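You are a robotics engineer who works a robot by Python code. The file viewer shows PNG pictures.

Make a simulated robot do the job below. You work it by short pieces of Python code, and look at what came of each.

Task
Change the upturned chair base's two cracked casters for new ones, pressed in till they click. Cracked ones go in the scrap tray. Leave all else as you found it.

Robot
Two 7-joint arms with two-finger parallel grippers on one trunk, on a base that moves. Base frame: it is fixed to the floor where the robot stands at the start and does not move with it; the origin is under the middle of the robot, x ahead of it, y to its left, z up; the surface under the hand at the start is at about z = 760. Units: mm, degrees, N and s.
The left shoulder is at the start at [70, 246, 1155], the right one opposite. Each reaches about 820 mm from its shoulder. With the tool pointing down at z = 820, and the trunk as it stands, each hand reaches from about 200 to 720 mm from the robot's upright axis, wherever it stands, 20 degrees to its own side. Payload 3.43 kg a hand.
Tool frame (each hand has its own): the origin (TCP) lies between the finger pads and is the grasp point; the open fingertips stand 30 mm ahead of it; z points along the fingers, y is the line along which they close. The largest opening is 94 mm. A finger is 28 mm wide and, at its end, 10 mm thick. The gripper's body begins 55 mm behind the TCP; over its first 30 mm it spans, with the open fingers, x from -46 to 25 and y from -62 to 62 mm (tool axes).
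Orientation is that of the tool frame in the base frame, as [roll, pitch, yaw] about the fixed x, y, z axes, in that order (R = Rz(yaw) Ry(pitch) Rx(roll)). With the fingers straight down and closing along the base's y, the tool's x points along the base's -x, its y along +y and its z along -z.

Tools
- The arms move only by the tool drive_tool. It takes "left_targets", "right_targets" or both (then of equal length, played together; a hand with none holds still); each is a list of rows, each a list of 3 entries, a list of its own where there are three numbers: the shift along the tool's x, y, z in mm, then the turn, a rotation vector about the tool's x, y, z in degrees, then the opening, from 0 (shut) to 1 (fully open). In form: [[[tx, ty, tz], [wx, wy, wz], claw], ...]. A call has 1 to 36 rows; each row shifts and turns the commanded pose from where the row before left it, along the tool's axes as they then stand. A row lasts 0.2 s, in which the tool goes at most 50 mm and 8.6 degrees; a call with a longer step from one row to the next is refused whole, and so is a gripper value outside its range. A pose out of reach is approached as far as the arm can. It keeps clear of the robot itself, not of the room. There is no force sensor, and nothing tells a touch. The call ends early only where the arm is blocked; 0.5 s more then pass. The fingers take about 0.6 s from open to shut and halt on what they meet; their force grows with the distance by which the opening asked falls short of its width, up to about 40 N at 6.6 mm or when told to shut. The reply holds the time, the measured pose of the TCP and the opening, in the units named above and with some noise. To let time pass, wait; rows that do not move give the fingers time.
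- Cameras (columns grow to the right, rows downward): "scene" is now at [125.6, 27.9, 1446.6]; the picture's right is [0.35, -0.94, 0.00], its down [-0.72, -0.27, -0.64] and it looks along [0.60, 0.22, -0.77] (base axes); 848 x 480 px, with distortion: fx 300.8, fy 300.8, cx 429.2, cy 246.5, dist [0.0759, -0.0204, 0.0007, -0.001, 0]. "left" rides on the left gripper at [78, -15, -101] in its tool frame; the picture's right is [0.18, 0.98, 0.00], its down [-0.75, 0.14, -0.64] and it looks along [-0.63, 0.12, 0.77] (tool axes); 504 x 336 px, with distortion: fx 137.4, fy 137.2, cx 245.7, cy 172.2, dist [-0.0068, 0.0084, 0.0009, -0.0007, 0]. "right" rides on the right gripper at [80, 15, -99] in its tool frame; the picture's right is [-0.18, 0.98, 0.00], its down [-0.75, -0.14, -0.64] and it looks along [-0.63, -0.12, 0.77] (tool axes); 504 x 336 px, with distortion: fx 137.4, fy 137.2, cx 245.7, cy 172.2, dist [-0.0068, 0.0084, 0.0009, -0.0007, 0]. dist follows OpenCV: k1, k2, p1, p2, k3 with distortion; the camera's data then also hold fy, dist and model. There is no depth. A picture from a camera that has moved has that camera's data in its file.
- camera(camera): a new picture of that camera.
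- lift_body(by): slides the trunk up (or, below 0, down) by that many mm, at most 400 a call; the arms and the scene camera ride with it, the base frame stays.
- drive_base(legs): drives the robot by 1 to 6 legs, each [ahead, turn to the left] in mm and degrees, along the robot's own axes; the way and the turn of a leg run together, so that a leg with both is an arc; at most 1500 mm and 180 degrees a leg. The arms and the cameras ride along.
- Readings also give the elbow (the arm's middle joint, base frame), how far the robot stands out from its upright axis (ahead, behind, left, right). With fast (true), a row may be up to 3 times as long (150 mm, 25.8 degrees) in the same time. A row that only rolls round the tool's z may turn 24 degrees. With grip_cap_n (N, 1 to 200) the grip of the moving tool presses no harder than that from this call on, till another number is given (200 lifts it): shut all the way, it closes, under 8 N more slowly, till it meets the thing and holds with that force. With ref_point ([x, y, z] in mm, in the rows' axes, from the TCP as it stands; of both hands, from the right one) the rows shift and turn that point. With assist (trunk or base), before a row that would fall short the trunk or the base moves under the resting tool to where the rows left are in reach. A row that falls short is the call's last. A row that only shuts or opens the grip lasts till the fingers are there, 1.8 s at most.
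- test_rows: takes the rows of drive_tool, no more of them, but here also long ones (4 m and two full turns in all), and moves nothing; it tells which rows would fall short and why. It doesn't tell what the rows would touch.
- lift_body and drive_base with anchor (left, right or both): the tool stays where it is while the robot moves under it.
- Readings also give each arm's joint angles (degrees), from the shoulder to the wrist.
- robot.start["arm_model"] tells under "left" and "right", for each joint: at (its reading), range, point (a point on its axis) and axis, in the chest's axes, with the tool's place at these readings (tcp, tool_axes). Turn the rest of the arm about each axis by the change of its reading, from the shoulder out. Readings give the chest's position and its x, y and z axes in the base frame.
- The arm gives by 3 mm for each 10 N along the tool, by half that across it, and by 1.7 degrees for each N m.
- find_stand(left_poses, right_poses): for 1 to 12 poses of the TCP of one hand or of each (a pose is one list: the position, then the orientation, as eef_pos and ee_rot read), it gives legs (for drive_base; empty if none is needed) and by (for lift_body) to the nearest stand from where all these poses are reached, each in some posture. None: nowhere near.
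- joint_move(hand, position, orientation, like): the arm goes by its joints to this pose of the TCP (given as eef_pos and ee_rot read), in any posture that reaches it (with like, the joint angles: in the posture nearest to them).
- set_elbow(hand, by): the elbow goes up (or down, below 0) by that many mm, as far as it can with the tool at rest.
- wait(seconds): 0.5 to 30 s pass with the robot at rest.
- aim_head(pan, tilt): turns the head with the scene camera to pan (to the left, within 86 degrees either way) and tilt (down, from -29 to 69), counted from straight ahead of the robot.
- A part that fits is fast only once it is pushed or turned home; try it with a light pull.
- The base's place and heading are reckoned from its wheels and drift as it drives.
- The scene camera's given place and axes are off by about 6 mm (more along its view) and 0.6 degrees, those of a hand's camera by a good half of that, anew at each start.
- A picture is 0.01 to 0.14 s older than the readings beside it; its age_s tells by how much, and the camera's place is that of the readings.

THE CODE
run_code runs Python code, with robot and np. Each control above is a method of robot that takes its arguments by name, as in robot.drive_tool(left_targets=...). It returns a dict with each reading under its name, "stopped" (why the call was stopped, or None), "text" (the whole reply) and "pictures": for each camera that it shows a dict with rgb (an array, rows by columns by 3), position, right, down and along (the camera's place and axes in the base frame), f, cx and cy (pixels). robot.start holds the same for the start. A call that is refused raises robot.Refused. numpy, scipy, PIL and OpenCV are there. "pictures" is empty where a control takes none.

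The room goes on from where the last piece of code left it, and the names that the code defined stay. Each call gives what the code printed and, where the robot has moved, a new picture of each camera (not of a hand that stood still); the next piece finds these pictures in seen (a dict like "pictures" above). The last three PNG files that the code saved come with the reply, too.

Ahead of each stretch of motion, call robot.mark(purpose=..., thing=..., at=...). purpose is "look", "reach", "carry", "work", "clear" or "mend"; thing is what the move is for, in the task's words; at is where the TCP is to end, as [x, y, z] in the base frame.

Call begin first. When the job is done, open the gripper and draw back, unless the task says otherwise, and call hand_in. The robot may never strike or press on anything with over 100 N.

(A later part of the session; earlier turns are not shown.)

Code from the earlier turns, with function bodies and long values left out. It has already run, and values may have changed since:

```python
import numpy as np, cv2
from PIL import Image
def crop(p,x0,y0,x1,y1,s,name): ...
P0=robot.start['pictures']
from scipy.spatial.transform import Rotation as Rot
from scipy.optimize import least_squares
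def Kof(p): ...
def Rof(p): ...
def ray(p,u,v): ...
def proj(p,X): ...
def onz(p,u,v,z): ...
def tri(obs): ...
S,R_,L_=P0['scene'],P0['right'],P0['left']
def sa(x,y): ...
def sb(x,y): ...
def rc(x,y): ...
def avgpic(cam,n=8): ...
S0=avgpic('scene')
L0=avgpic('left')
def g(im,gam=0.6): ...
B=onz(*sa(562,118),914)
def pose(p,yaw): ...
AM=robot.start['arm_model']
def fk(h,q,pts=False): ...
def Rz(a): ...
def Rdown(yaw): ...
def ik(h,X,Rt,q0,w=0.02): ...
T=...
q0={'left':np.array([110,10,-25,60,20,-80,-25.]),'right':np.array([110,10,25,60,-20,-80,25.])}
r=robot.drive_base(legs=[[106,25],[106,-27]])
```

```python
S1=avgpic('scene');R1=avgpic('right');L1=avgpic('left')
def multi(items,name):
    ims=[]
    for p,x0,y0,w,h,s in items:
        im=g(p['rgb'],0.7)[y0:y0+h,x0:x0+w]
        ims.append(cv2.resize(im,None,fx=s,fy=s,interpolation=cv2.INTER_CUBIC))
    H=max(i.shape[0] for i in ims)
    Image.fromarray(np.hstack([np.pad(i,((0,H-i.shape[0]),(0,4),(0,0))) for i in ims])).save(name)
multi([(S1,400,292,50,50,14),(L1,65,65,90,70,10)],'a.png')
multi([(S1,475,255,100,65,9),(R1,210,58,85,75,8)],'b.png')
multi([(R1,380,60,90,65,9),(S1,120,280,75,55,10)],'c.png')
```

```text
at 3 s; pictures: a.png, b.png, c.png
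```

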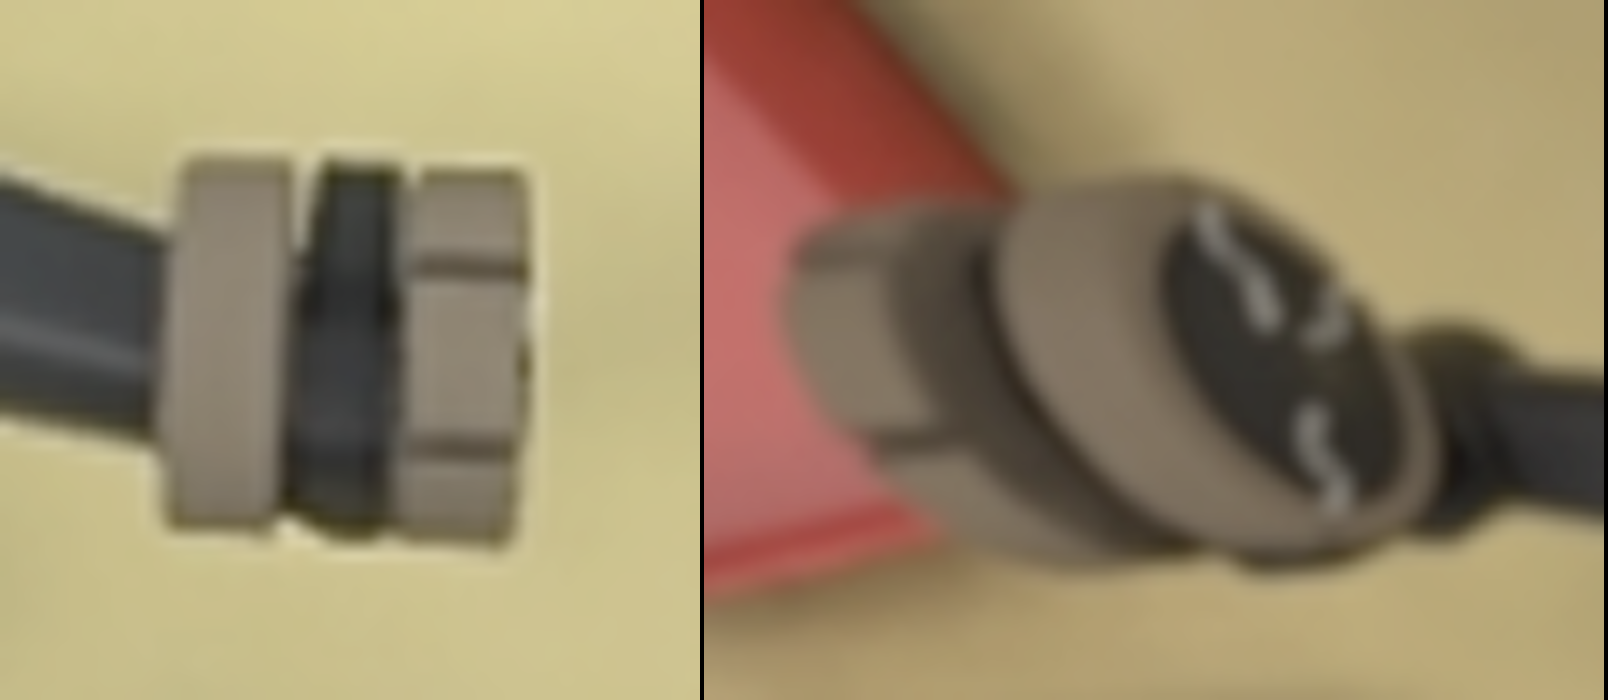

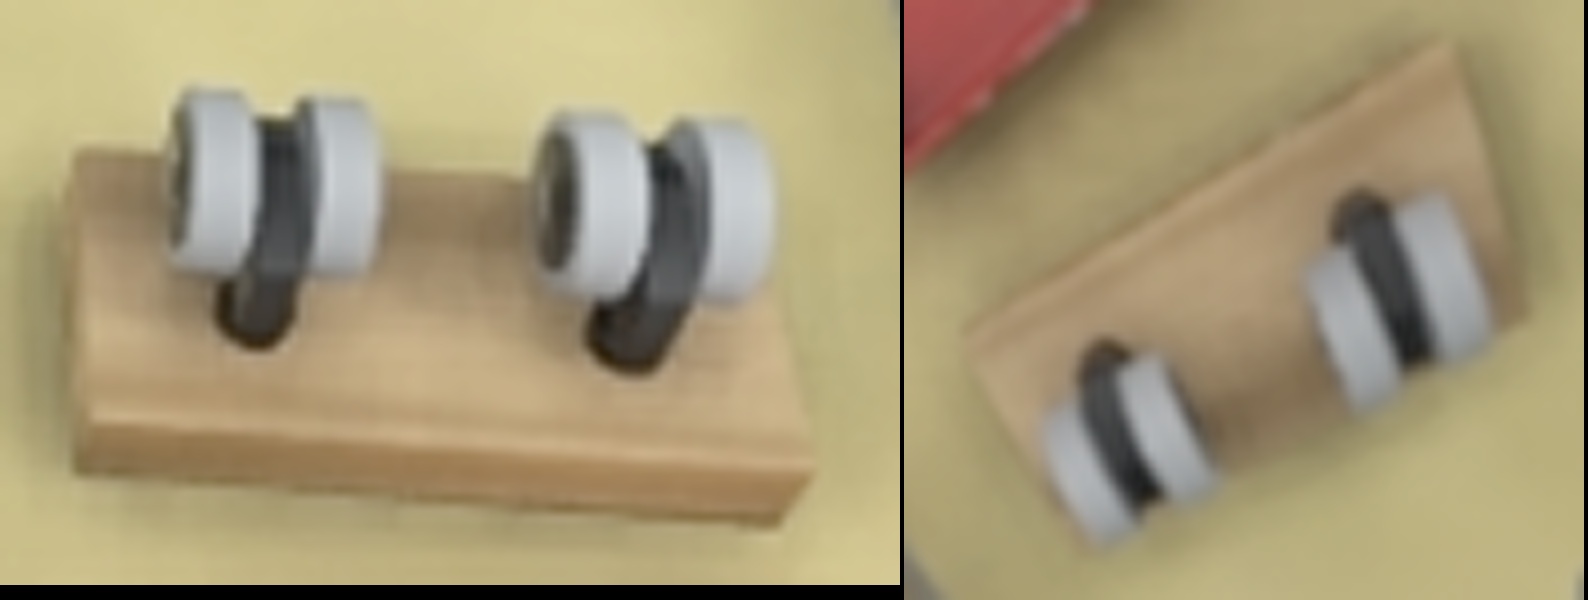

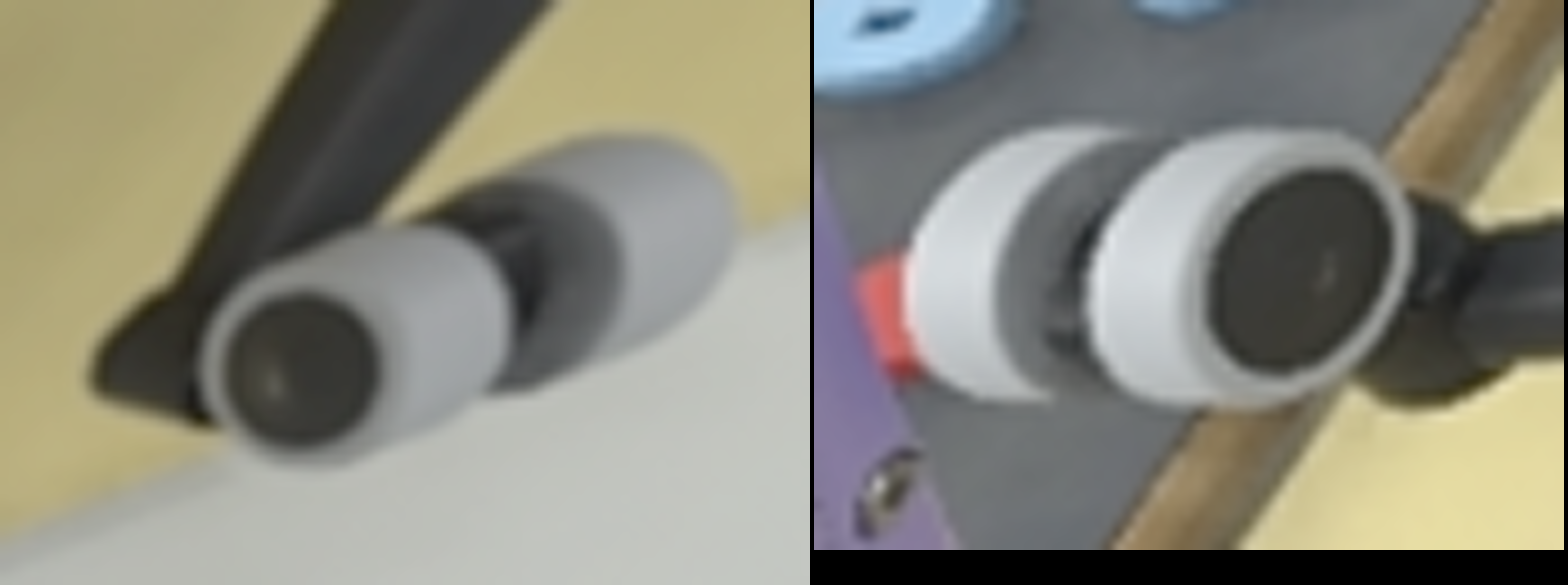

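```python
from scipy.ndimage import map_coordinates, gaussian_filter
G=dict(R=25.,yi=9.,yo=25.,rh=18.,bv=1.2)
def wheel_contours(cam,G,n=48):
    """cam: camera position in caster frame. returns list of (pts, tangents, tag)"""
    R,yi,yo,bv=G['R'],G['yi'],G['yo'],G['bv'];out=[]
    th=np.linspace(0,2*np.pi,n,endpoint=False)
    for s in (1,-1):
        for y,sg in ((yo,1),(yi,-1)):
            rr=R-0.3*bv;yy=s*(y-sg*0.3*bv)
            P=np.c_[rr*np.cos(th),np.full(n,yy),rr*np.sin(th)];Tn=np.c_[-np.sin(th),np.zeros(n),np.cos(th)]
            rad=np.c_[np.cos(th),np.zeros(n),np.sin(th)]
            fv=(cam[1]-yy)*s*sg>0; tv=((cam-P)*rad).sum(1)>0
            sil=tv!=fv
            out.append((P,Tn,sil,'rim'))
        P=np.c_[G['rh']*np.cos(th),np.full(n,s*(yo+.2)),G['rh']*np.sin(th)]
        out.append((P,np.c_[-np.sin(th),np.zeros(n),np.cos(th)],np.full(n,(cam[1]*s-yo)>0.2*np.linalg.norm(cam)),'hub'))
        d=np.hypot(cam[0],cam[2]);a0=np.arctan2(cam[2],cam[0]);da=np.arccos(R/d)
        for a in (a0+da,a0-da):
            ys=s*np.linspace(yi+3,yo-3,5)
            out.append((np.c_[np.full(5,R*np.cos(a)),ys,np.full(5,R*np.sin(a))],np.tile([0,1.,0],(5,1)),np.ones(5,bool),'line'))
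    return np.vstack([o[0] for o in out]),np.vstack([o[1] for o in out]),np.concatenate([o[2] for o in out])
def hidden(P,cam,G):
    d=cam-P;d/=np.linalg.norm(d,axis=1)[:,None];ts=np.arange(1.,70,.7)
    Q=P[:,None]+d[:,None]*ts[None,:,None];r=np.hypot(Q[...,0],Q[...,2]);ay=abs(Q[...,1])
    w=(r<G['R']-.7)&(ay>G['yi']+.7)&(ay<G['yo']-.7)
    b=(ay<6)&(Q[...,0]>-14)&(Q[...,0]<28)&(Q[...,2]<12)&(Q[...,2]>-35)
    return (w|b).any(1)
def pose2(x): return np.array(x[:3]),Rz(x[3])@(Rot.from_rotvec(np.radians([x[4],x[5],0])).as_matrix() if len(x)>4 else np.eye(3))
def cont2d(p,x,G,mask=None):
    c,Rm=pose2(x);cam=(p['position']-c)@Rm
    P,Tn,v=wheel_contours(cam,G)
    if mask is None: mask=v&~hidden(P,cam,G)
    P,Tn=P[mask],Tn[mask]
    uv=proj(p,P@Rm.T+c);t=proj(p,(P+.1*Tn)@Rm.T+c)-uv;t/=np.linalg.norm(t,axis=1)[:,None]+1e-9
    return uv,np.c_[-t[:,1],t[:,0]],mask
def findedge(p,uv,nr,w):
    s=np.arange(-w-.5,w+.51,.125);Q=uv[:,None]+nr[:,None]*s[None,:,None]
    if 'sp' not in p:
        from scipy.ndimage import spline_filter
        p['sp']=[spline_filter(p['f32'][...,k].astype(float)) for k in range(3)]
    V=np.stack([map_coordinates(p['sp'][k],[Q[...,1],Q[...,0]],order=3,prefilter=False,mode='nearest') for k in range(3)],-1)
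    D=np.linalg.norm(V[:,8:]-V[:,:-8],axis=2);sc=s[4:-4]
    i=(D*np.exp(-.5*(sc/(1.5*w))**2)).argmax(1)
    # refine to local max of D
    for _ in range(6):
        ar=np.arange(len(i));ip=np.minimum(i+1,len(sc)-1);im=np.maximum(i-1,0)
        i=np.where(D[ar,ip]>D[ar,i],ip,np.where(D[ar,im]>D[ar,i],im,i))
    st=D[np.arange(len(i)),i];ok=(i>0)&(i<len(sc)-1)&(st>8)
    return uv+nr*sc[i][:,None],ok*np.minimum(st/30,1)
def fitc(ps,x,G,free=(),ws=(3,2.5,2,1.5,1.2,1.2),prior=None,excl=None):
    x=np.array(x,float);G=dict(G);nx=len(x)
    for w in ws:
        E=[]
        for p in ps:
            uv,nr,m=cont2d(p,x,G);e,wt=findedge(p,uv,nr,w)
            if excl is not None: wt=wt*~excl(p,uv)
            E.append((m,e,wt))
        def f(z):
            G2=dict(G);G2.update(zip(free,z[nx:]));o=[]
            for p,(m,e,wt) in zip(ps,E):
                uv,nr,_=cont2d(p,z[:nx],G2,m);o.append(((uv-e)*nr).sum(1)*wt)
            if prior is not None:o.append(prior(z))
            return np.concatenate(o)
        s=least_squares(f,np.r_[x,[G[k] for k in free]],loss='soft_l1',f_scale=.25)
        x=s.x[:nx];G.update(zip(free,s.x[nx:]))
    return x,G,float(np.sqrt(np.mean(s.fun**2)))
def show(items,name,size=520,extra=None):
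    ims=[]
    for p,x,G in items:
        uv,_,_=cont2d(p,x,G);c=(uv.max(0)+uv.min(0))/2;h=int((uv.max(0)-uv.min(0)).max()*.75)+3
        x0,y0=int(c[0])-h,int(c[1])-h;s=size/(2*h)
        M=np.array([[s,0,-(x0-.5)*s-.5],[0,s,-(y0-.5)*s-.5]])
        im=cv2.warpAffine(g(p['rgb'],.7),M,(size,size),flags=cv2.INTER_CUBIC)
        for q in uv@M[:,:2].T+M[:,2]: cv2.circle(im,(int(round(q[0])),int(round(q[1]))),2,(255,0,0),-1)
        ims.append(im)
    while len(ims)%3 and len(ims)>3: ims.append(np.zeros_like(ims[0]))
    Image.fromarray(np.vstack([np.hstack(ims[i:i+3]) for i in range(0,len(ims),3)])).save(name)
a=tri([(S1,424.3,316.5),(L1,104.5,101.5)]);print(a)
n1=tri([(S1,505.3,275),(R1,272,95)]);n2=tri([(S1,547.5,277.7),(R1,237.5,113)]);print(n1,n2)
xA,GA,e=fitc([S1,L1],list(a[0])+[20],G,free=('R','yi','yo','rh'));print(xA,GA,e)
x1,G1,e=fitc([S1,R1],list(n1[0])+[196],G,free=('R','yi','yo'));print(x1,G1,e)
x2,G2,e=fitc([S1,R1],list(n2[0])+[196],G,free=('R','yi','yo'));print(x2,G2,e)
show([(S1,xA,GA),(L1,xA,GA),(S1,x1,G1),(R1,x1,G1),(S1,x2,G2),(R1,x2,G2)],'a.png')
```

```text
(array([580.7, 161.6, 918.9]), [2.0, 2.0])
(array([790.4,  30.3, 830.8]), [5.1, 5.1]) (array([817.3, -67.7, 826.3]), [4.6, 4.6])
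[580.2 161.6 916.4  14.7] {'R': np.float64(24.692946790847934), 'yi': np.float64(7.259420062985088), 'yo': np.float64(23.91186829198165), 'rh': np.float64(19.584645301755383), 'bv': 1.2} 0.33987967409475356
[779.8  28.3 842.8 195.6] {'R': np.float64(23.52174858351262), 'yi': np.float64(7.75590306136454), 'yo': np.float64(22.970773124399198), 'rh': 18.0, 'bv': 1.2} 0.3367562202122427
[807.7 -67.3 839.  196.4] {'R': np.float64(23.696034229240105), 'yi': np.float64(8.423309928013644), 'yo': np.float64(23.198151652836252), 'rh': 18.0, 'bv': 1.2} 0.3438318359815668
at 3 s; pictures: a.png
```

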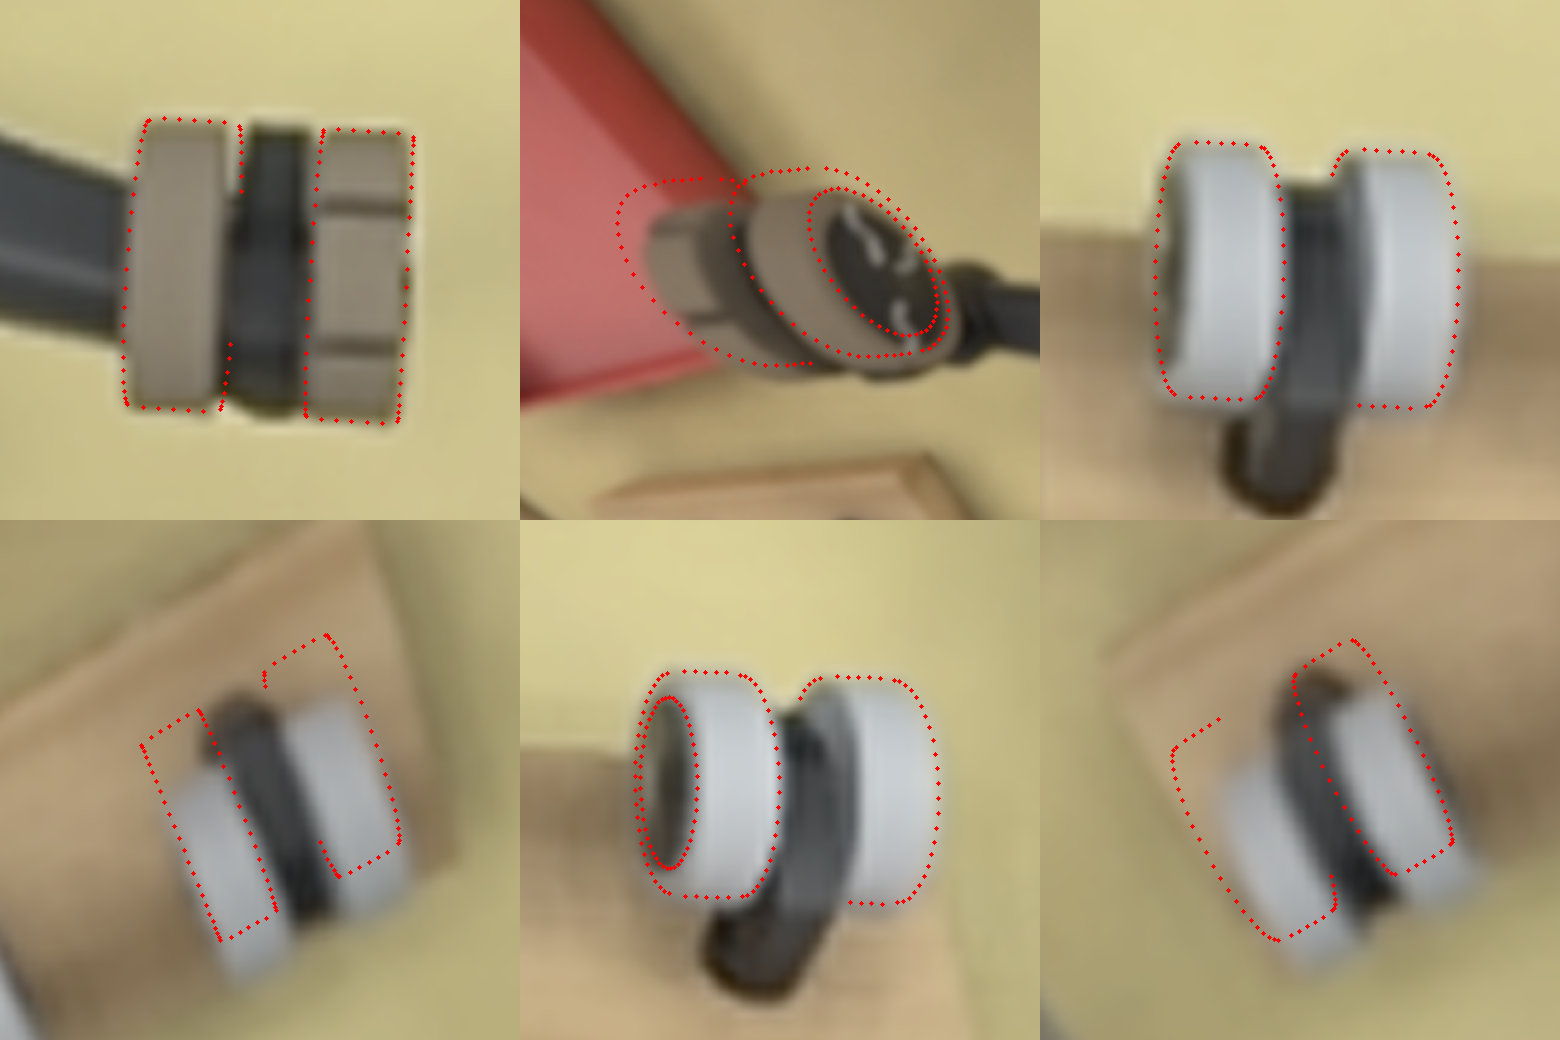

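```python
from scipy.interpolate import PchipInterpolator
from scipy.spatial.transform import Slerp
def meas(r,h): return np.array(r[h+'_eef_pos'],float),Rot.from_euler('xyz',r[h+'_ee_rot'],degrees=True).as_matrix()
last=r
CMD={h:list(meas(r,h))+[1.0] for h in('left','right')}
def mkrows(h,wps,step=42,rstep=7.5,claw=None,n=None,ease=True):
    """wps: list of (pos, R or None); smooth path from the commanded pose"""
    P=[CMD[h][0]];Rs=[CMD[h][1]]
    for w in wps:
        P.append(np.array(w[0],float));Rs.append(Rs[-1] if w[1] is None else w[1])
    P=np.array(P);RR=Rot.from_matrix(Rs)
    seg=np.maximum(np.maximum(np.linalg.norm(np.diff(P,axis=0),axis=1)/step,np.degrees((RR[:-1].inv()*RR[1:]).magnitude())/rstep),1e-3)
    u=np.r_[0,np.cumsum(seg)];f=PchipInterpolator(u,P) if len(P)>2 else (lambda t:P[0]+np.outer(t/u[-1],P[1]-P[0]));sl=Slerp(u,RR)
    N=n or int(np.ceil(u[-1]+(1 if ease and u[-1]>1.5 else 0)))
    while True:
        w=np.ones(N)
        if ease and N>2: w[0]=w[-1]=.5
        t=np.clip(np.r_[0,np.cumsum(w)]/w.sum()*u[-1],0,u[-1]);X=f(t);Q=sl(t).as_matrix();rows=[]
        c0=CMD[h][2];c1=c0 if claw is None else claw
        for i in range(N):
            rows.append([list(map(float,Q[i].T@(X[i+1]-X[i]))),list(map(float,np.degrees(Rot.from_matrix(Q[i].T@Q[i+1]).as_rotvec()))),float(c0+(c1-c0)*(i+1)/N)])
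        if max(np.linalg.norm(x[0]) for x in rows)<49.5 and max(np.linalg.norm(x[1]) for x in rows)<8.5: break
        N+=1
    return rows,[X[-1],Q[-1],c1]
def rep(r,hs):
    for h in hs:
        X,Rm=meas(r,h);print(h,'pos',X,'rot',r[h+'_ee_rot'],'open',r[h+'_opening'],'meas-cmd',X-CMD[h][0],'drot',np.degrees(Rot.from_matrix(Rm@CMD[h][1].T).as_rotvec()).round(2).tolist(),'q',r[h+'_joint angles'],'elbow',r[h+'_elbow'])
    print('stopped',r['stopped'],'t',r['time_s'],'chest',r['chest position'])
def run(h,rows,end,**kw):
    global last
    last=robot.drive_tool(**{h+'_targets':rows},**kw);CMD[h]=end;rep(last,[h])
    if last['stopped']: print(last['text'])
    return last
def go(h,wps,kw={},**k):
    rows,end=mkrows(h,wps,**k);return run(h,rows,end,**kw)
def test(h,wps,**k):
    rows,end=mkrows(h,wps,**k);t=robot.test_rows(**{h+'_targets':rows});print(len(rows),t['text']);return t
RA=Rdown(15)
test('right',[([660,95,1085],Rdown(9)),([580,161,1020],RA),([580,161,915],RA)])
```

```text
11 every row is in reach
at 3 s; pictures: scene
```

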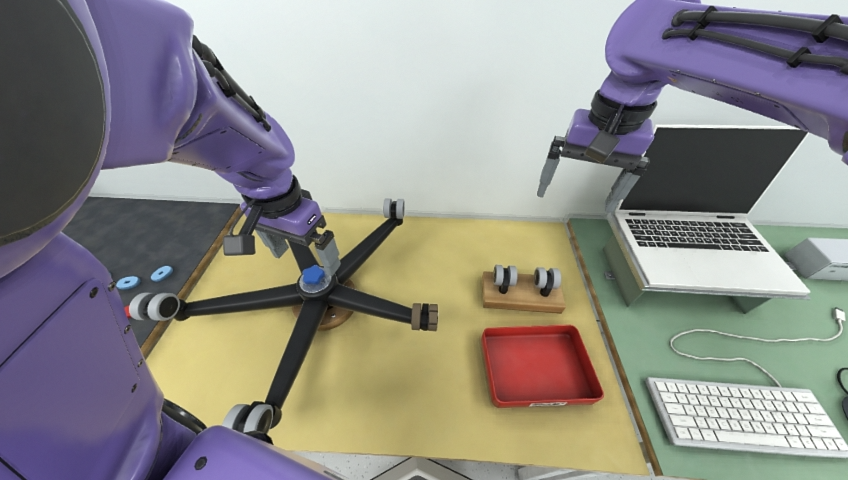

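```python
robot.mark(purpose="reach",thing="near cracked caster",at=[580,161,920])
go('right',[([665,95,1045],RA)])
R2=avgpic('right')
crop(g(R2['rgb'],.7),200,0,420,150,7,'a.png')
```

```text
right pos [ 662.9   94.8 1046.4] rot [-179.9, 0.2, -164.9] open 94.1 meas-cmd [-2.1 -0.2  1.4] drot [-0.04, -0.22, 0.1] q [145.6, -13.0, 41.1, 85.2, 4.4, -72.0, 51.9] elbow [445.2, -124.6, 1372.3]
stopped None t 5.2 chest [204.0, 44.5, 1155.0]
at 5 s; pictures: scene, right, a.png
```

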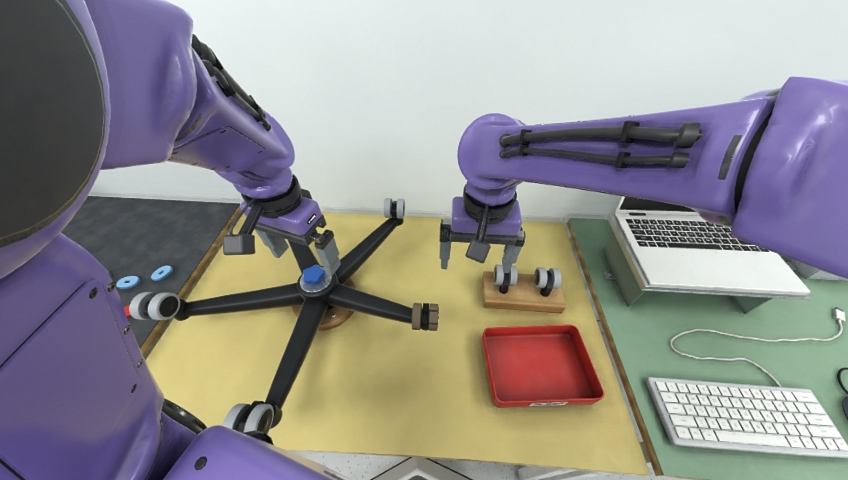

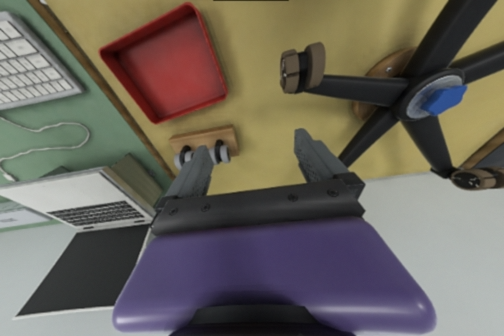

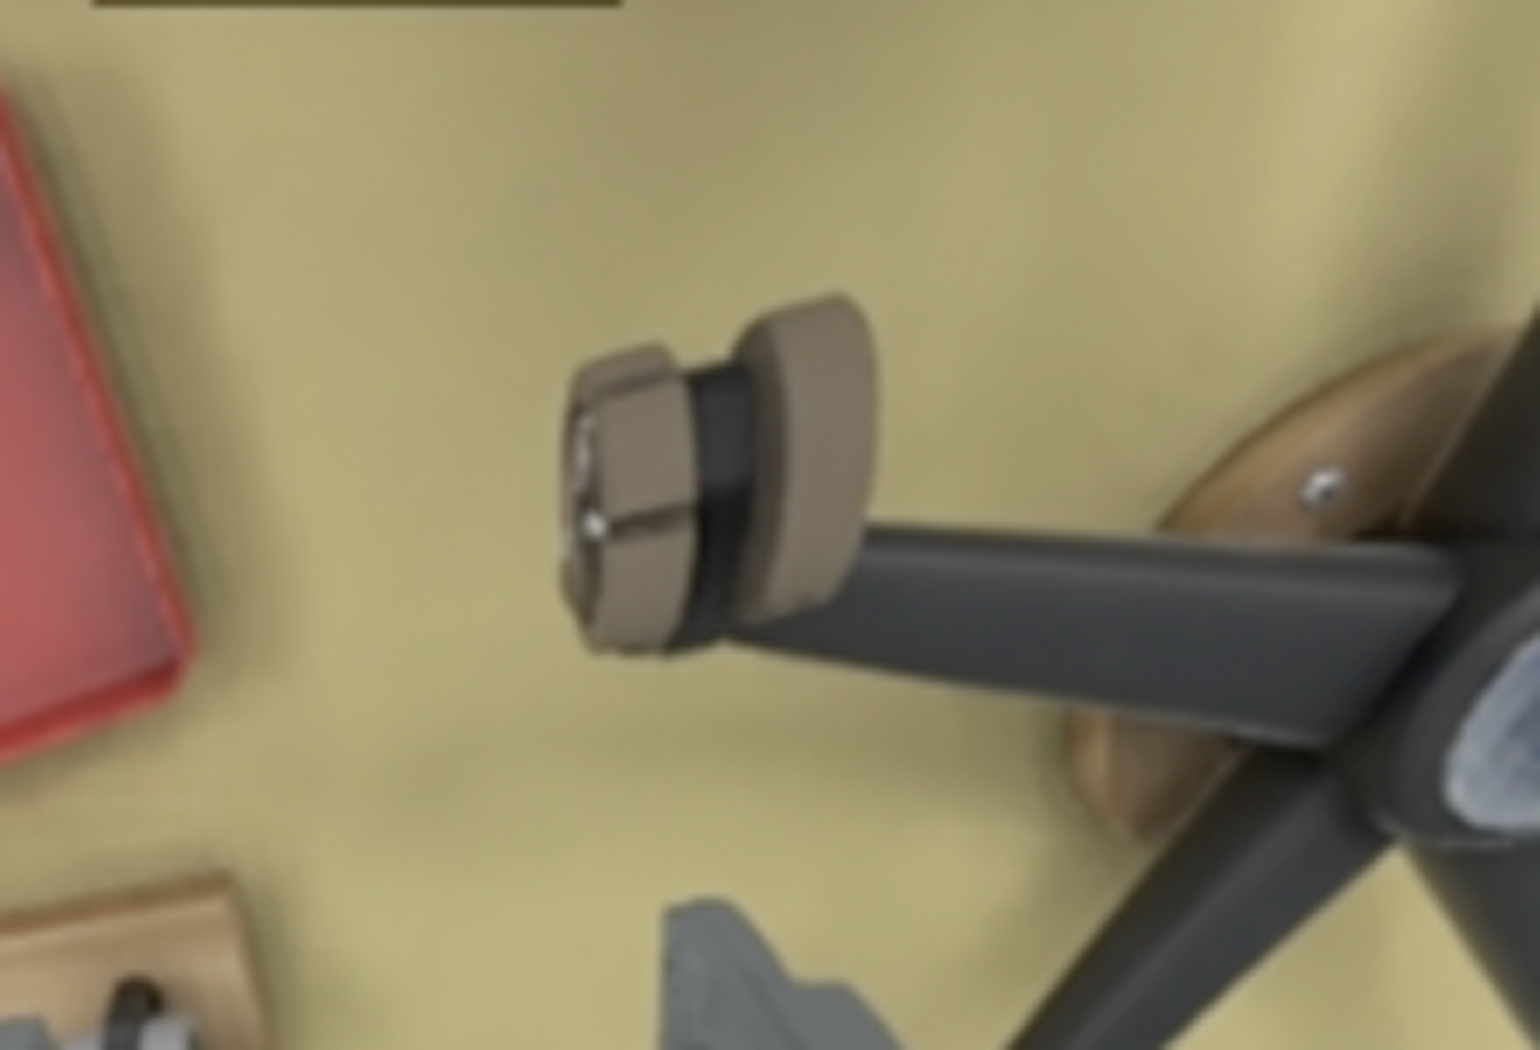

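```python
G=dict(R=25.,yi=7.8,yo=24.2,rh=18.5,bv=1.2)
a=onz(R2,302.7,68,915);print(a)
xA2,G2,e=fitc([R2],list(a)+[15],G);print(xA2,e)
show([(R2,xA2,G2)],'a.png',800)
rs=[robot.camera(camera='right') for _ in range(6)]
print(rs[0]['text'])
for q in rs: print(q.get('right_eef_pos'),q.get('right_ee_rot'),q['pictures']['right']['position'],q.get('chest position'),q.get('robot x, y, heading'))
print(R2['position'])
```

```text
[587.9 165.9 915. ]
[590.8 167.6 898.9  16.2] 0.3097779825857405
taken
None None [ 581.5   89.  1145. ] None None
None None [ 581.5   89.  1145. ] None None
None None [ 581.5   89.  1145. ] None None
None None [ 581.5   89.  1145. ] None None
None None [ 581.5   89.  1145. ] None None
None None [ 581.5   89.  1145. ] None None
[ 581.5   89.  1145. ]
at 5 s; pictures: a.png
```

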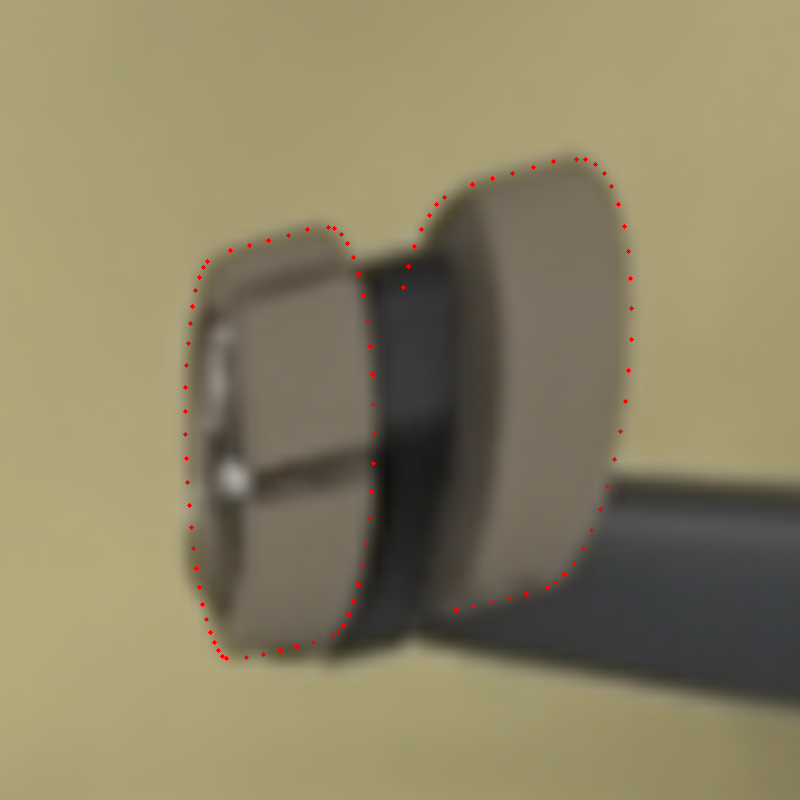

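```python
RA=Rdown(16)
go('right',[([605,150,1012],RA),([588,165,985],RA)])
R3=avgpic('right');print(R3['position'])
x3,G3,e=fitc([R3],xA2,G,ws=(5,4,3,2,1.5,1.2));print(x3,e)
x3b,G3,e=fitc([R2,R3],x3,G,free=('R','yi','yo'));print(x3b,G3,e)
show([(R2,x3b,G3),(R3,x3b,G3)],'a.png',750)
```

```text
right pos [585.4 167.2 985.1] rot [-180.0, 0.1, -164.0] open 94.1 meas-cmd [-2.6  2.2  0.1] drot [0.03, -0.1, 0.0] q [125.3, -10.2, 63.7, 89.0, -29.1, -75.0, 84.6] elbow [505.6, -134.0, 1308.3]
stopped None t 7.2 chest [204.1, 44.6, 1155.4]
[ 505.5  158.3 1084.2]
[592.  165.3 899.1  16.2] 0.4111078112868537
[590.2 165.6 904.1  16.4] {'R': np.float64(24.26125123074863), 'yi': np.float64(7.3764196014512375), 'yo': np.float64(23.73775891817433), 'rh': 18.5, 'bv': 1.2} 0.43192825068007445
at 7 s; pictures: scene, right, a.png
```

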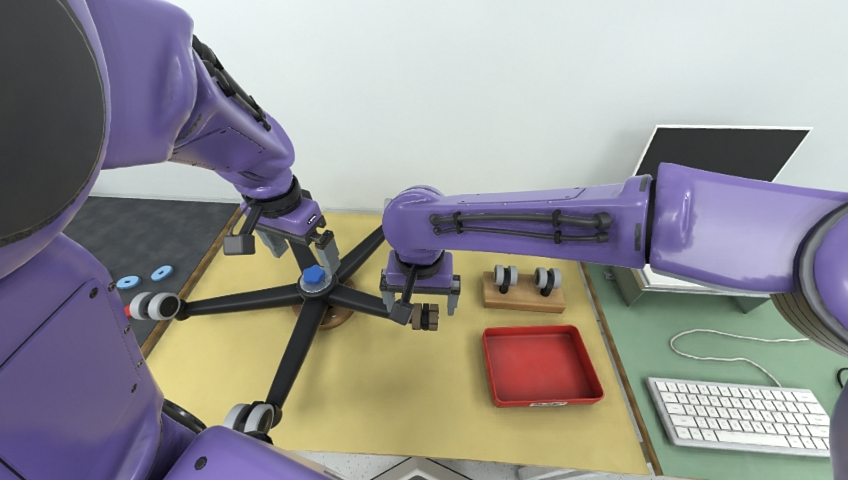

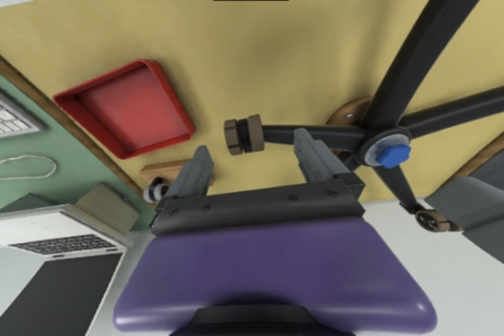

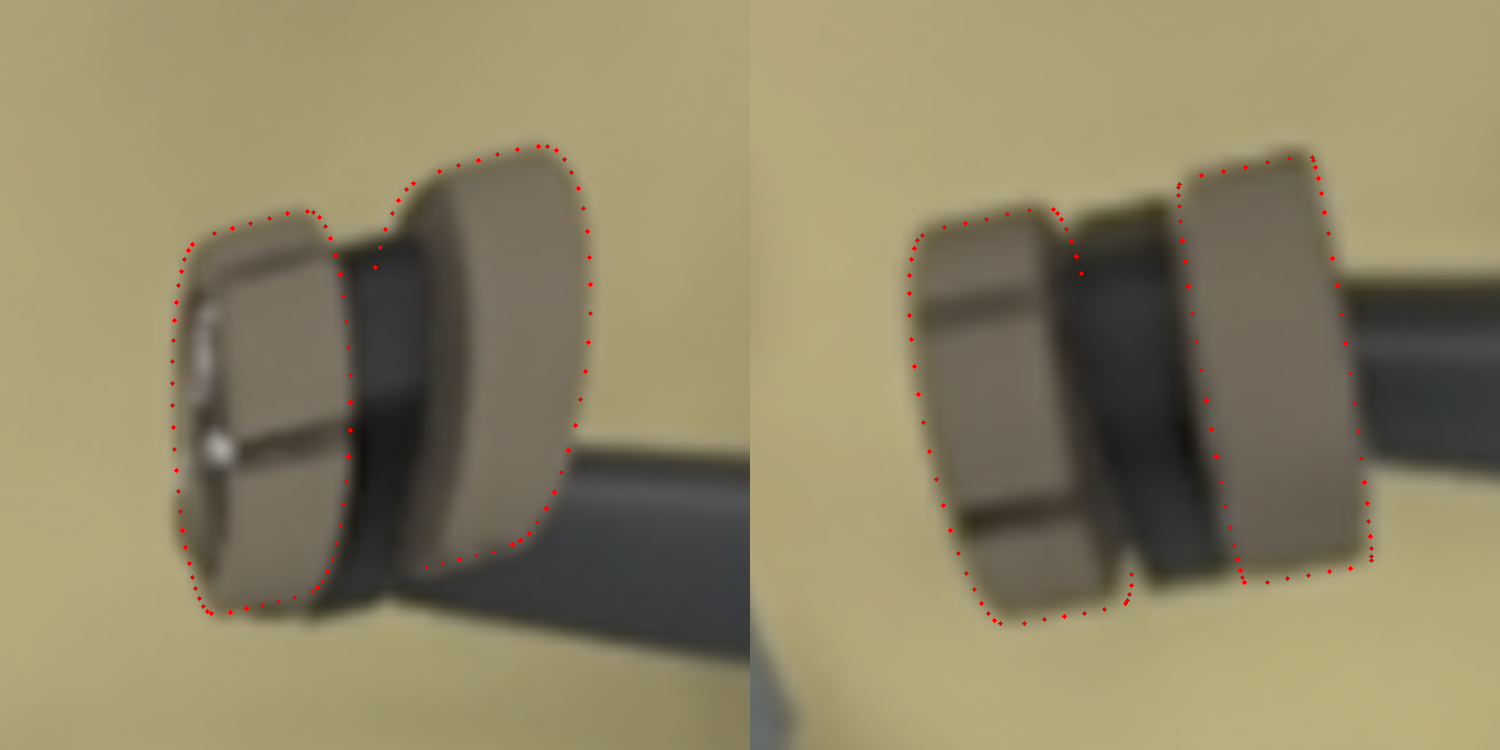

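```python
np.set_printoptions(precision=2)
def toolcam(p,X,Rm):
    q=dict(p);q['position']=Rm.T@(p['position']-X)
    for k in('right','down','along'):q[k]=Rm.T@p[k]
    return q
for p,rr in[(P0['right'],robot.start),(R1,r),(R3,last)]:
    q=toolcam(p,*meas(rr,'right'));print(q['position'],q['along'].round(4).tolist(),q['right'].round(4).tolist())
for p,rr in[(P0['left'],robot.start),(L1,r)]:
    q=toolcam(p,*meas(rr,'left'));print(q['position'],q['along'].round(4).tolist(),q['right'].round(4).tolist())
TR=toolcam(R1,*meas(r,'right'));TL=toolcam(L1,*meas(r,'left'))
def ov(p,pts,x0,y0,w,h,s,name=None,lines=(),gam=.7):
    im=cv2.resize(g(p['rgb'],gam)[y0:y0+h,x0:x0+w],None,fx=s,fy=s,interpolation=cv2.INTER_CUBIC)
    if len(pts):
        for q in (proj(p,pts)-[x0,y0]+.5)*s-.5: cv2.circle(im,(int(round(q[0])),int(round(q[1]))),2,(255,0,0),-1)
    if name: Image.fromarray(im).save(name)
    return im
pts=[[x,s*y,z] for s in(1,-1) for x in(-14,-7,0,7,14) for y,z in((47,30),(47,0),(47,-15))]+[[0,0,0]]
ov(TR,pts,150,115,220,110,7,'a.png')
TR0=toolcam(R2,*meas(last,'right'));TR0.update({k:TR[k] for k in('position','right','down','along')})
ov(TR0,pts,150,115,220,110,7,'b.png')
```

```text
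[  78.48   15.7  -100.66] [-0.6315, -0.1192, 0.7661] [-0.1852, 0.9827, 0.0003]
[ 80.95  14.87 -98.53] [-0.6302, -0.1141, 0.7681] [-0.1819, 0.9834, -0.0032]
[ 79.08  13.47 -99.24] [-0.6327, -0.1183, 0.7654] [-0.1863, 0.9825, -0.0023]
[  78.9   -13.99 -101.09] [-0.6317, 0.116, 0.7664] [0.1819, 0.9833, 0.0012]
[  77.53  -14.47 -100.6 ] [-0.6299, 0.1182, 0.7676] [0.185, 0.9827, 0.0003]
at 7 s; pictures: a.png, b.png
```

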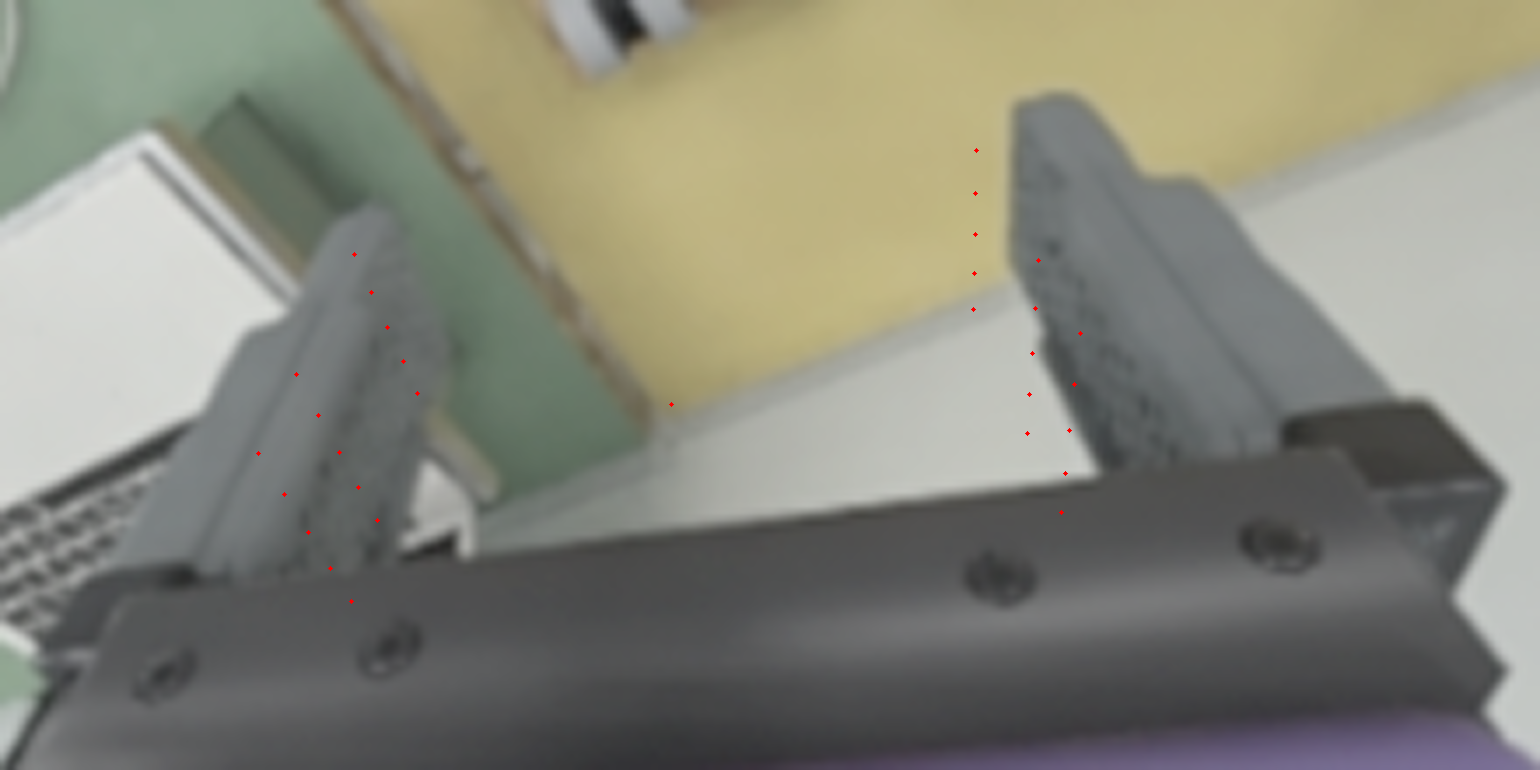

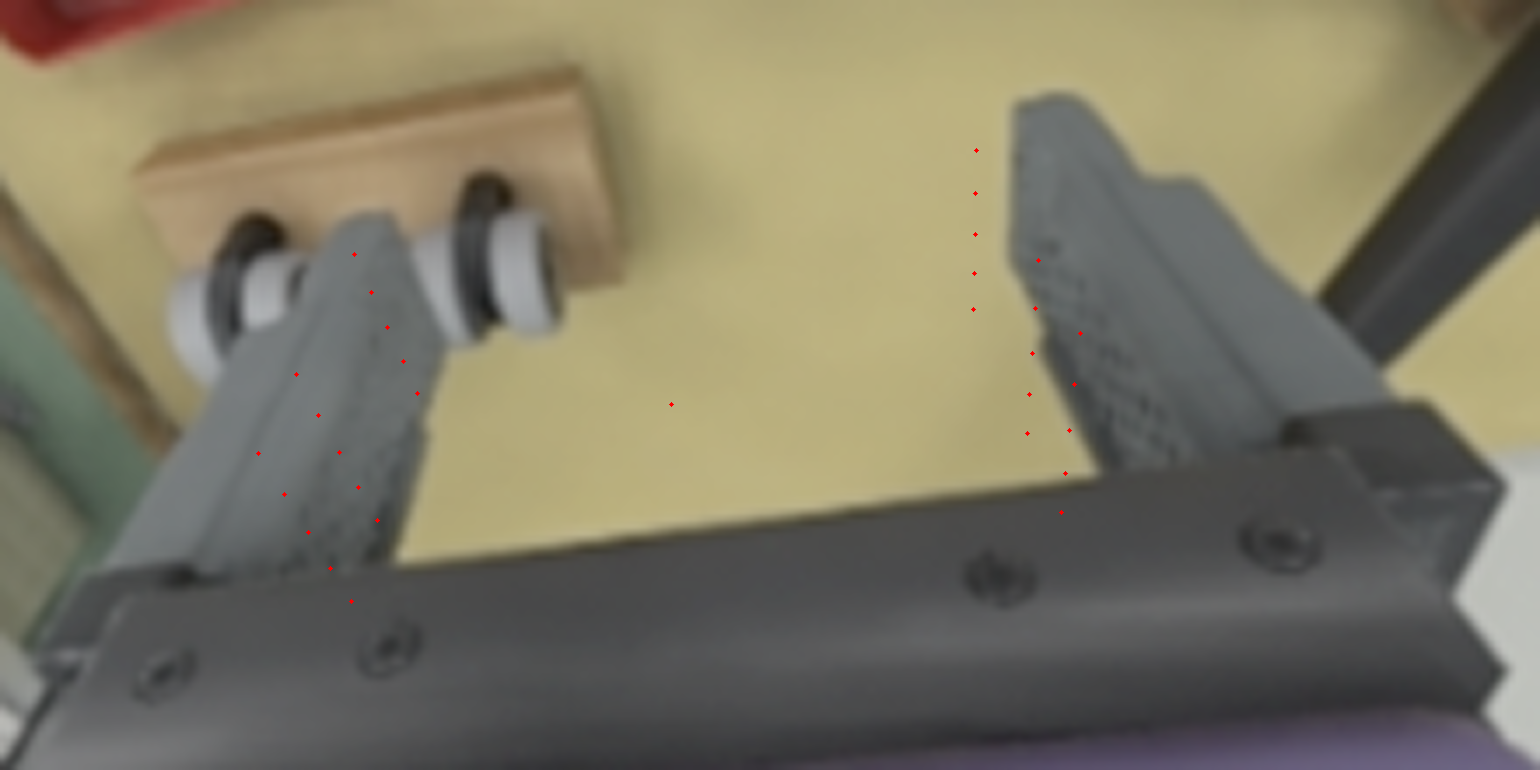

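```python
def ovg(p,x0,y0,w,h,s,gam=.7,st=5):
    im=cv2.resize(g(p['rgb'],gam)[y0:y0+h,x0:x0+w],None,fx=s,fy=s,interpolation=cv2.INTER_CUBIC).copy()
    for u in range((x0//st+1)*st,x0+w,st):
        for v in range((y0//st+1)*st,y0+h,st):
            cv2.circle(im,(int((u-x0+.5)*s),int((v-y0+.5)*s)),1,(255,0,0),-1)
        if u%(2*st)==0: cv2.putText(im,str(u),(int((u-x0+.5)*s)-14,12),0,.45,(0,0,255),1)
    for v in range((y0//st+1)*st,y0+h,st):
        if v%(2*st)==0: cv2.putText(im,str(v),(0,int((v-y0+.5)*s)+4),0,.45,(0,0,255),1)
    return im
def hs(ims,name):
    H=max(i.shape[0] for i in ims);Image.fromarray(np.hstack([np.pad(i,((0,H-i.shape[0]),(0,4),(0,0))) for i in ims])).save(name)
hs([ovg(R3,175,135,50,60,15),ovg(R2,280,120,50,60,15)],'a.png')
hs([ovg(L0,165,120,50,60,15),ovg(L0,280,138,50,60,15)],'b.png')
```

```text
at 7 s; pictures: a.png, b.png
```

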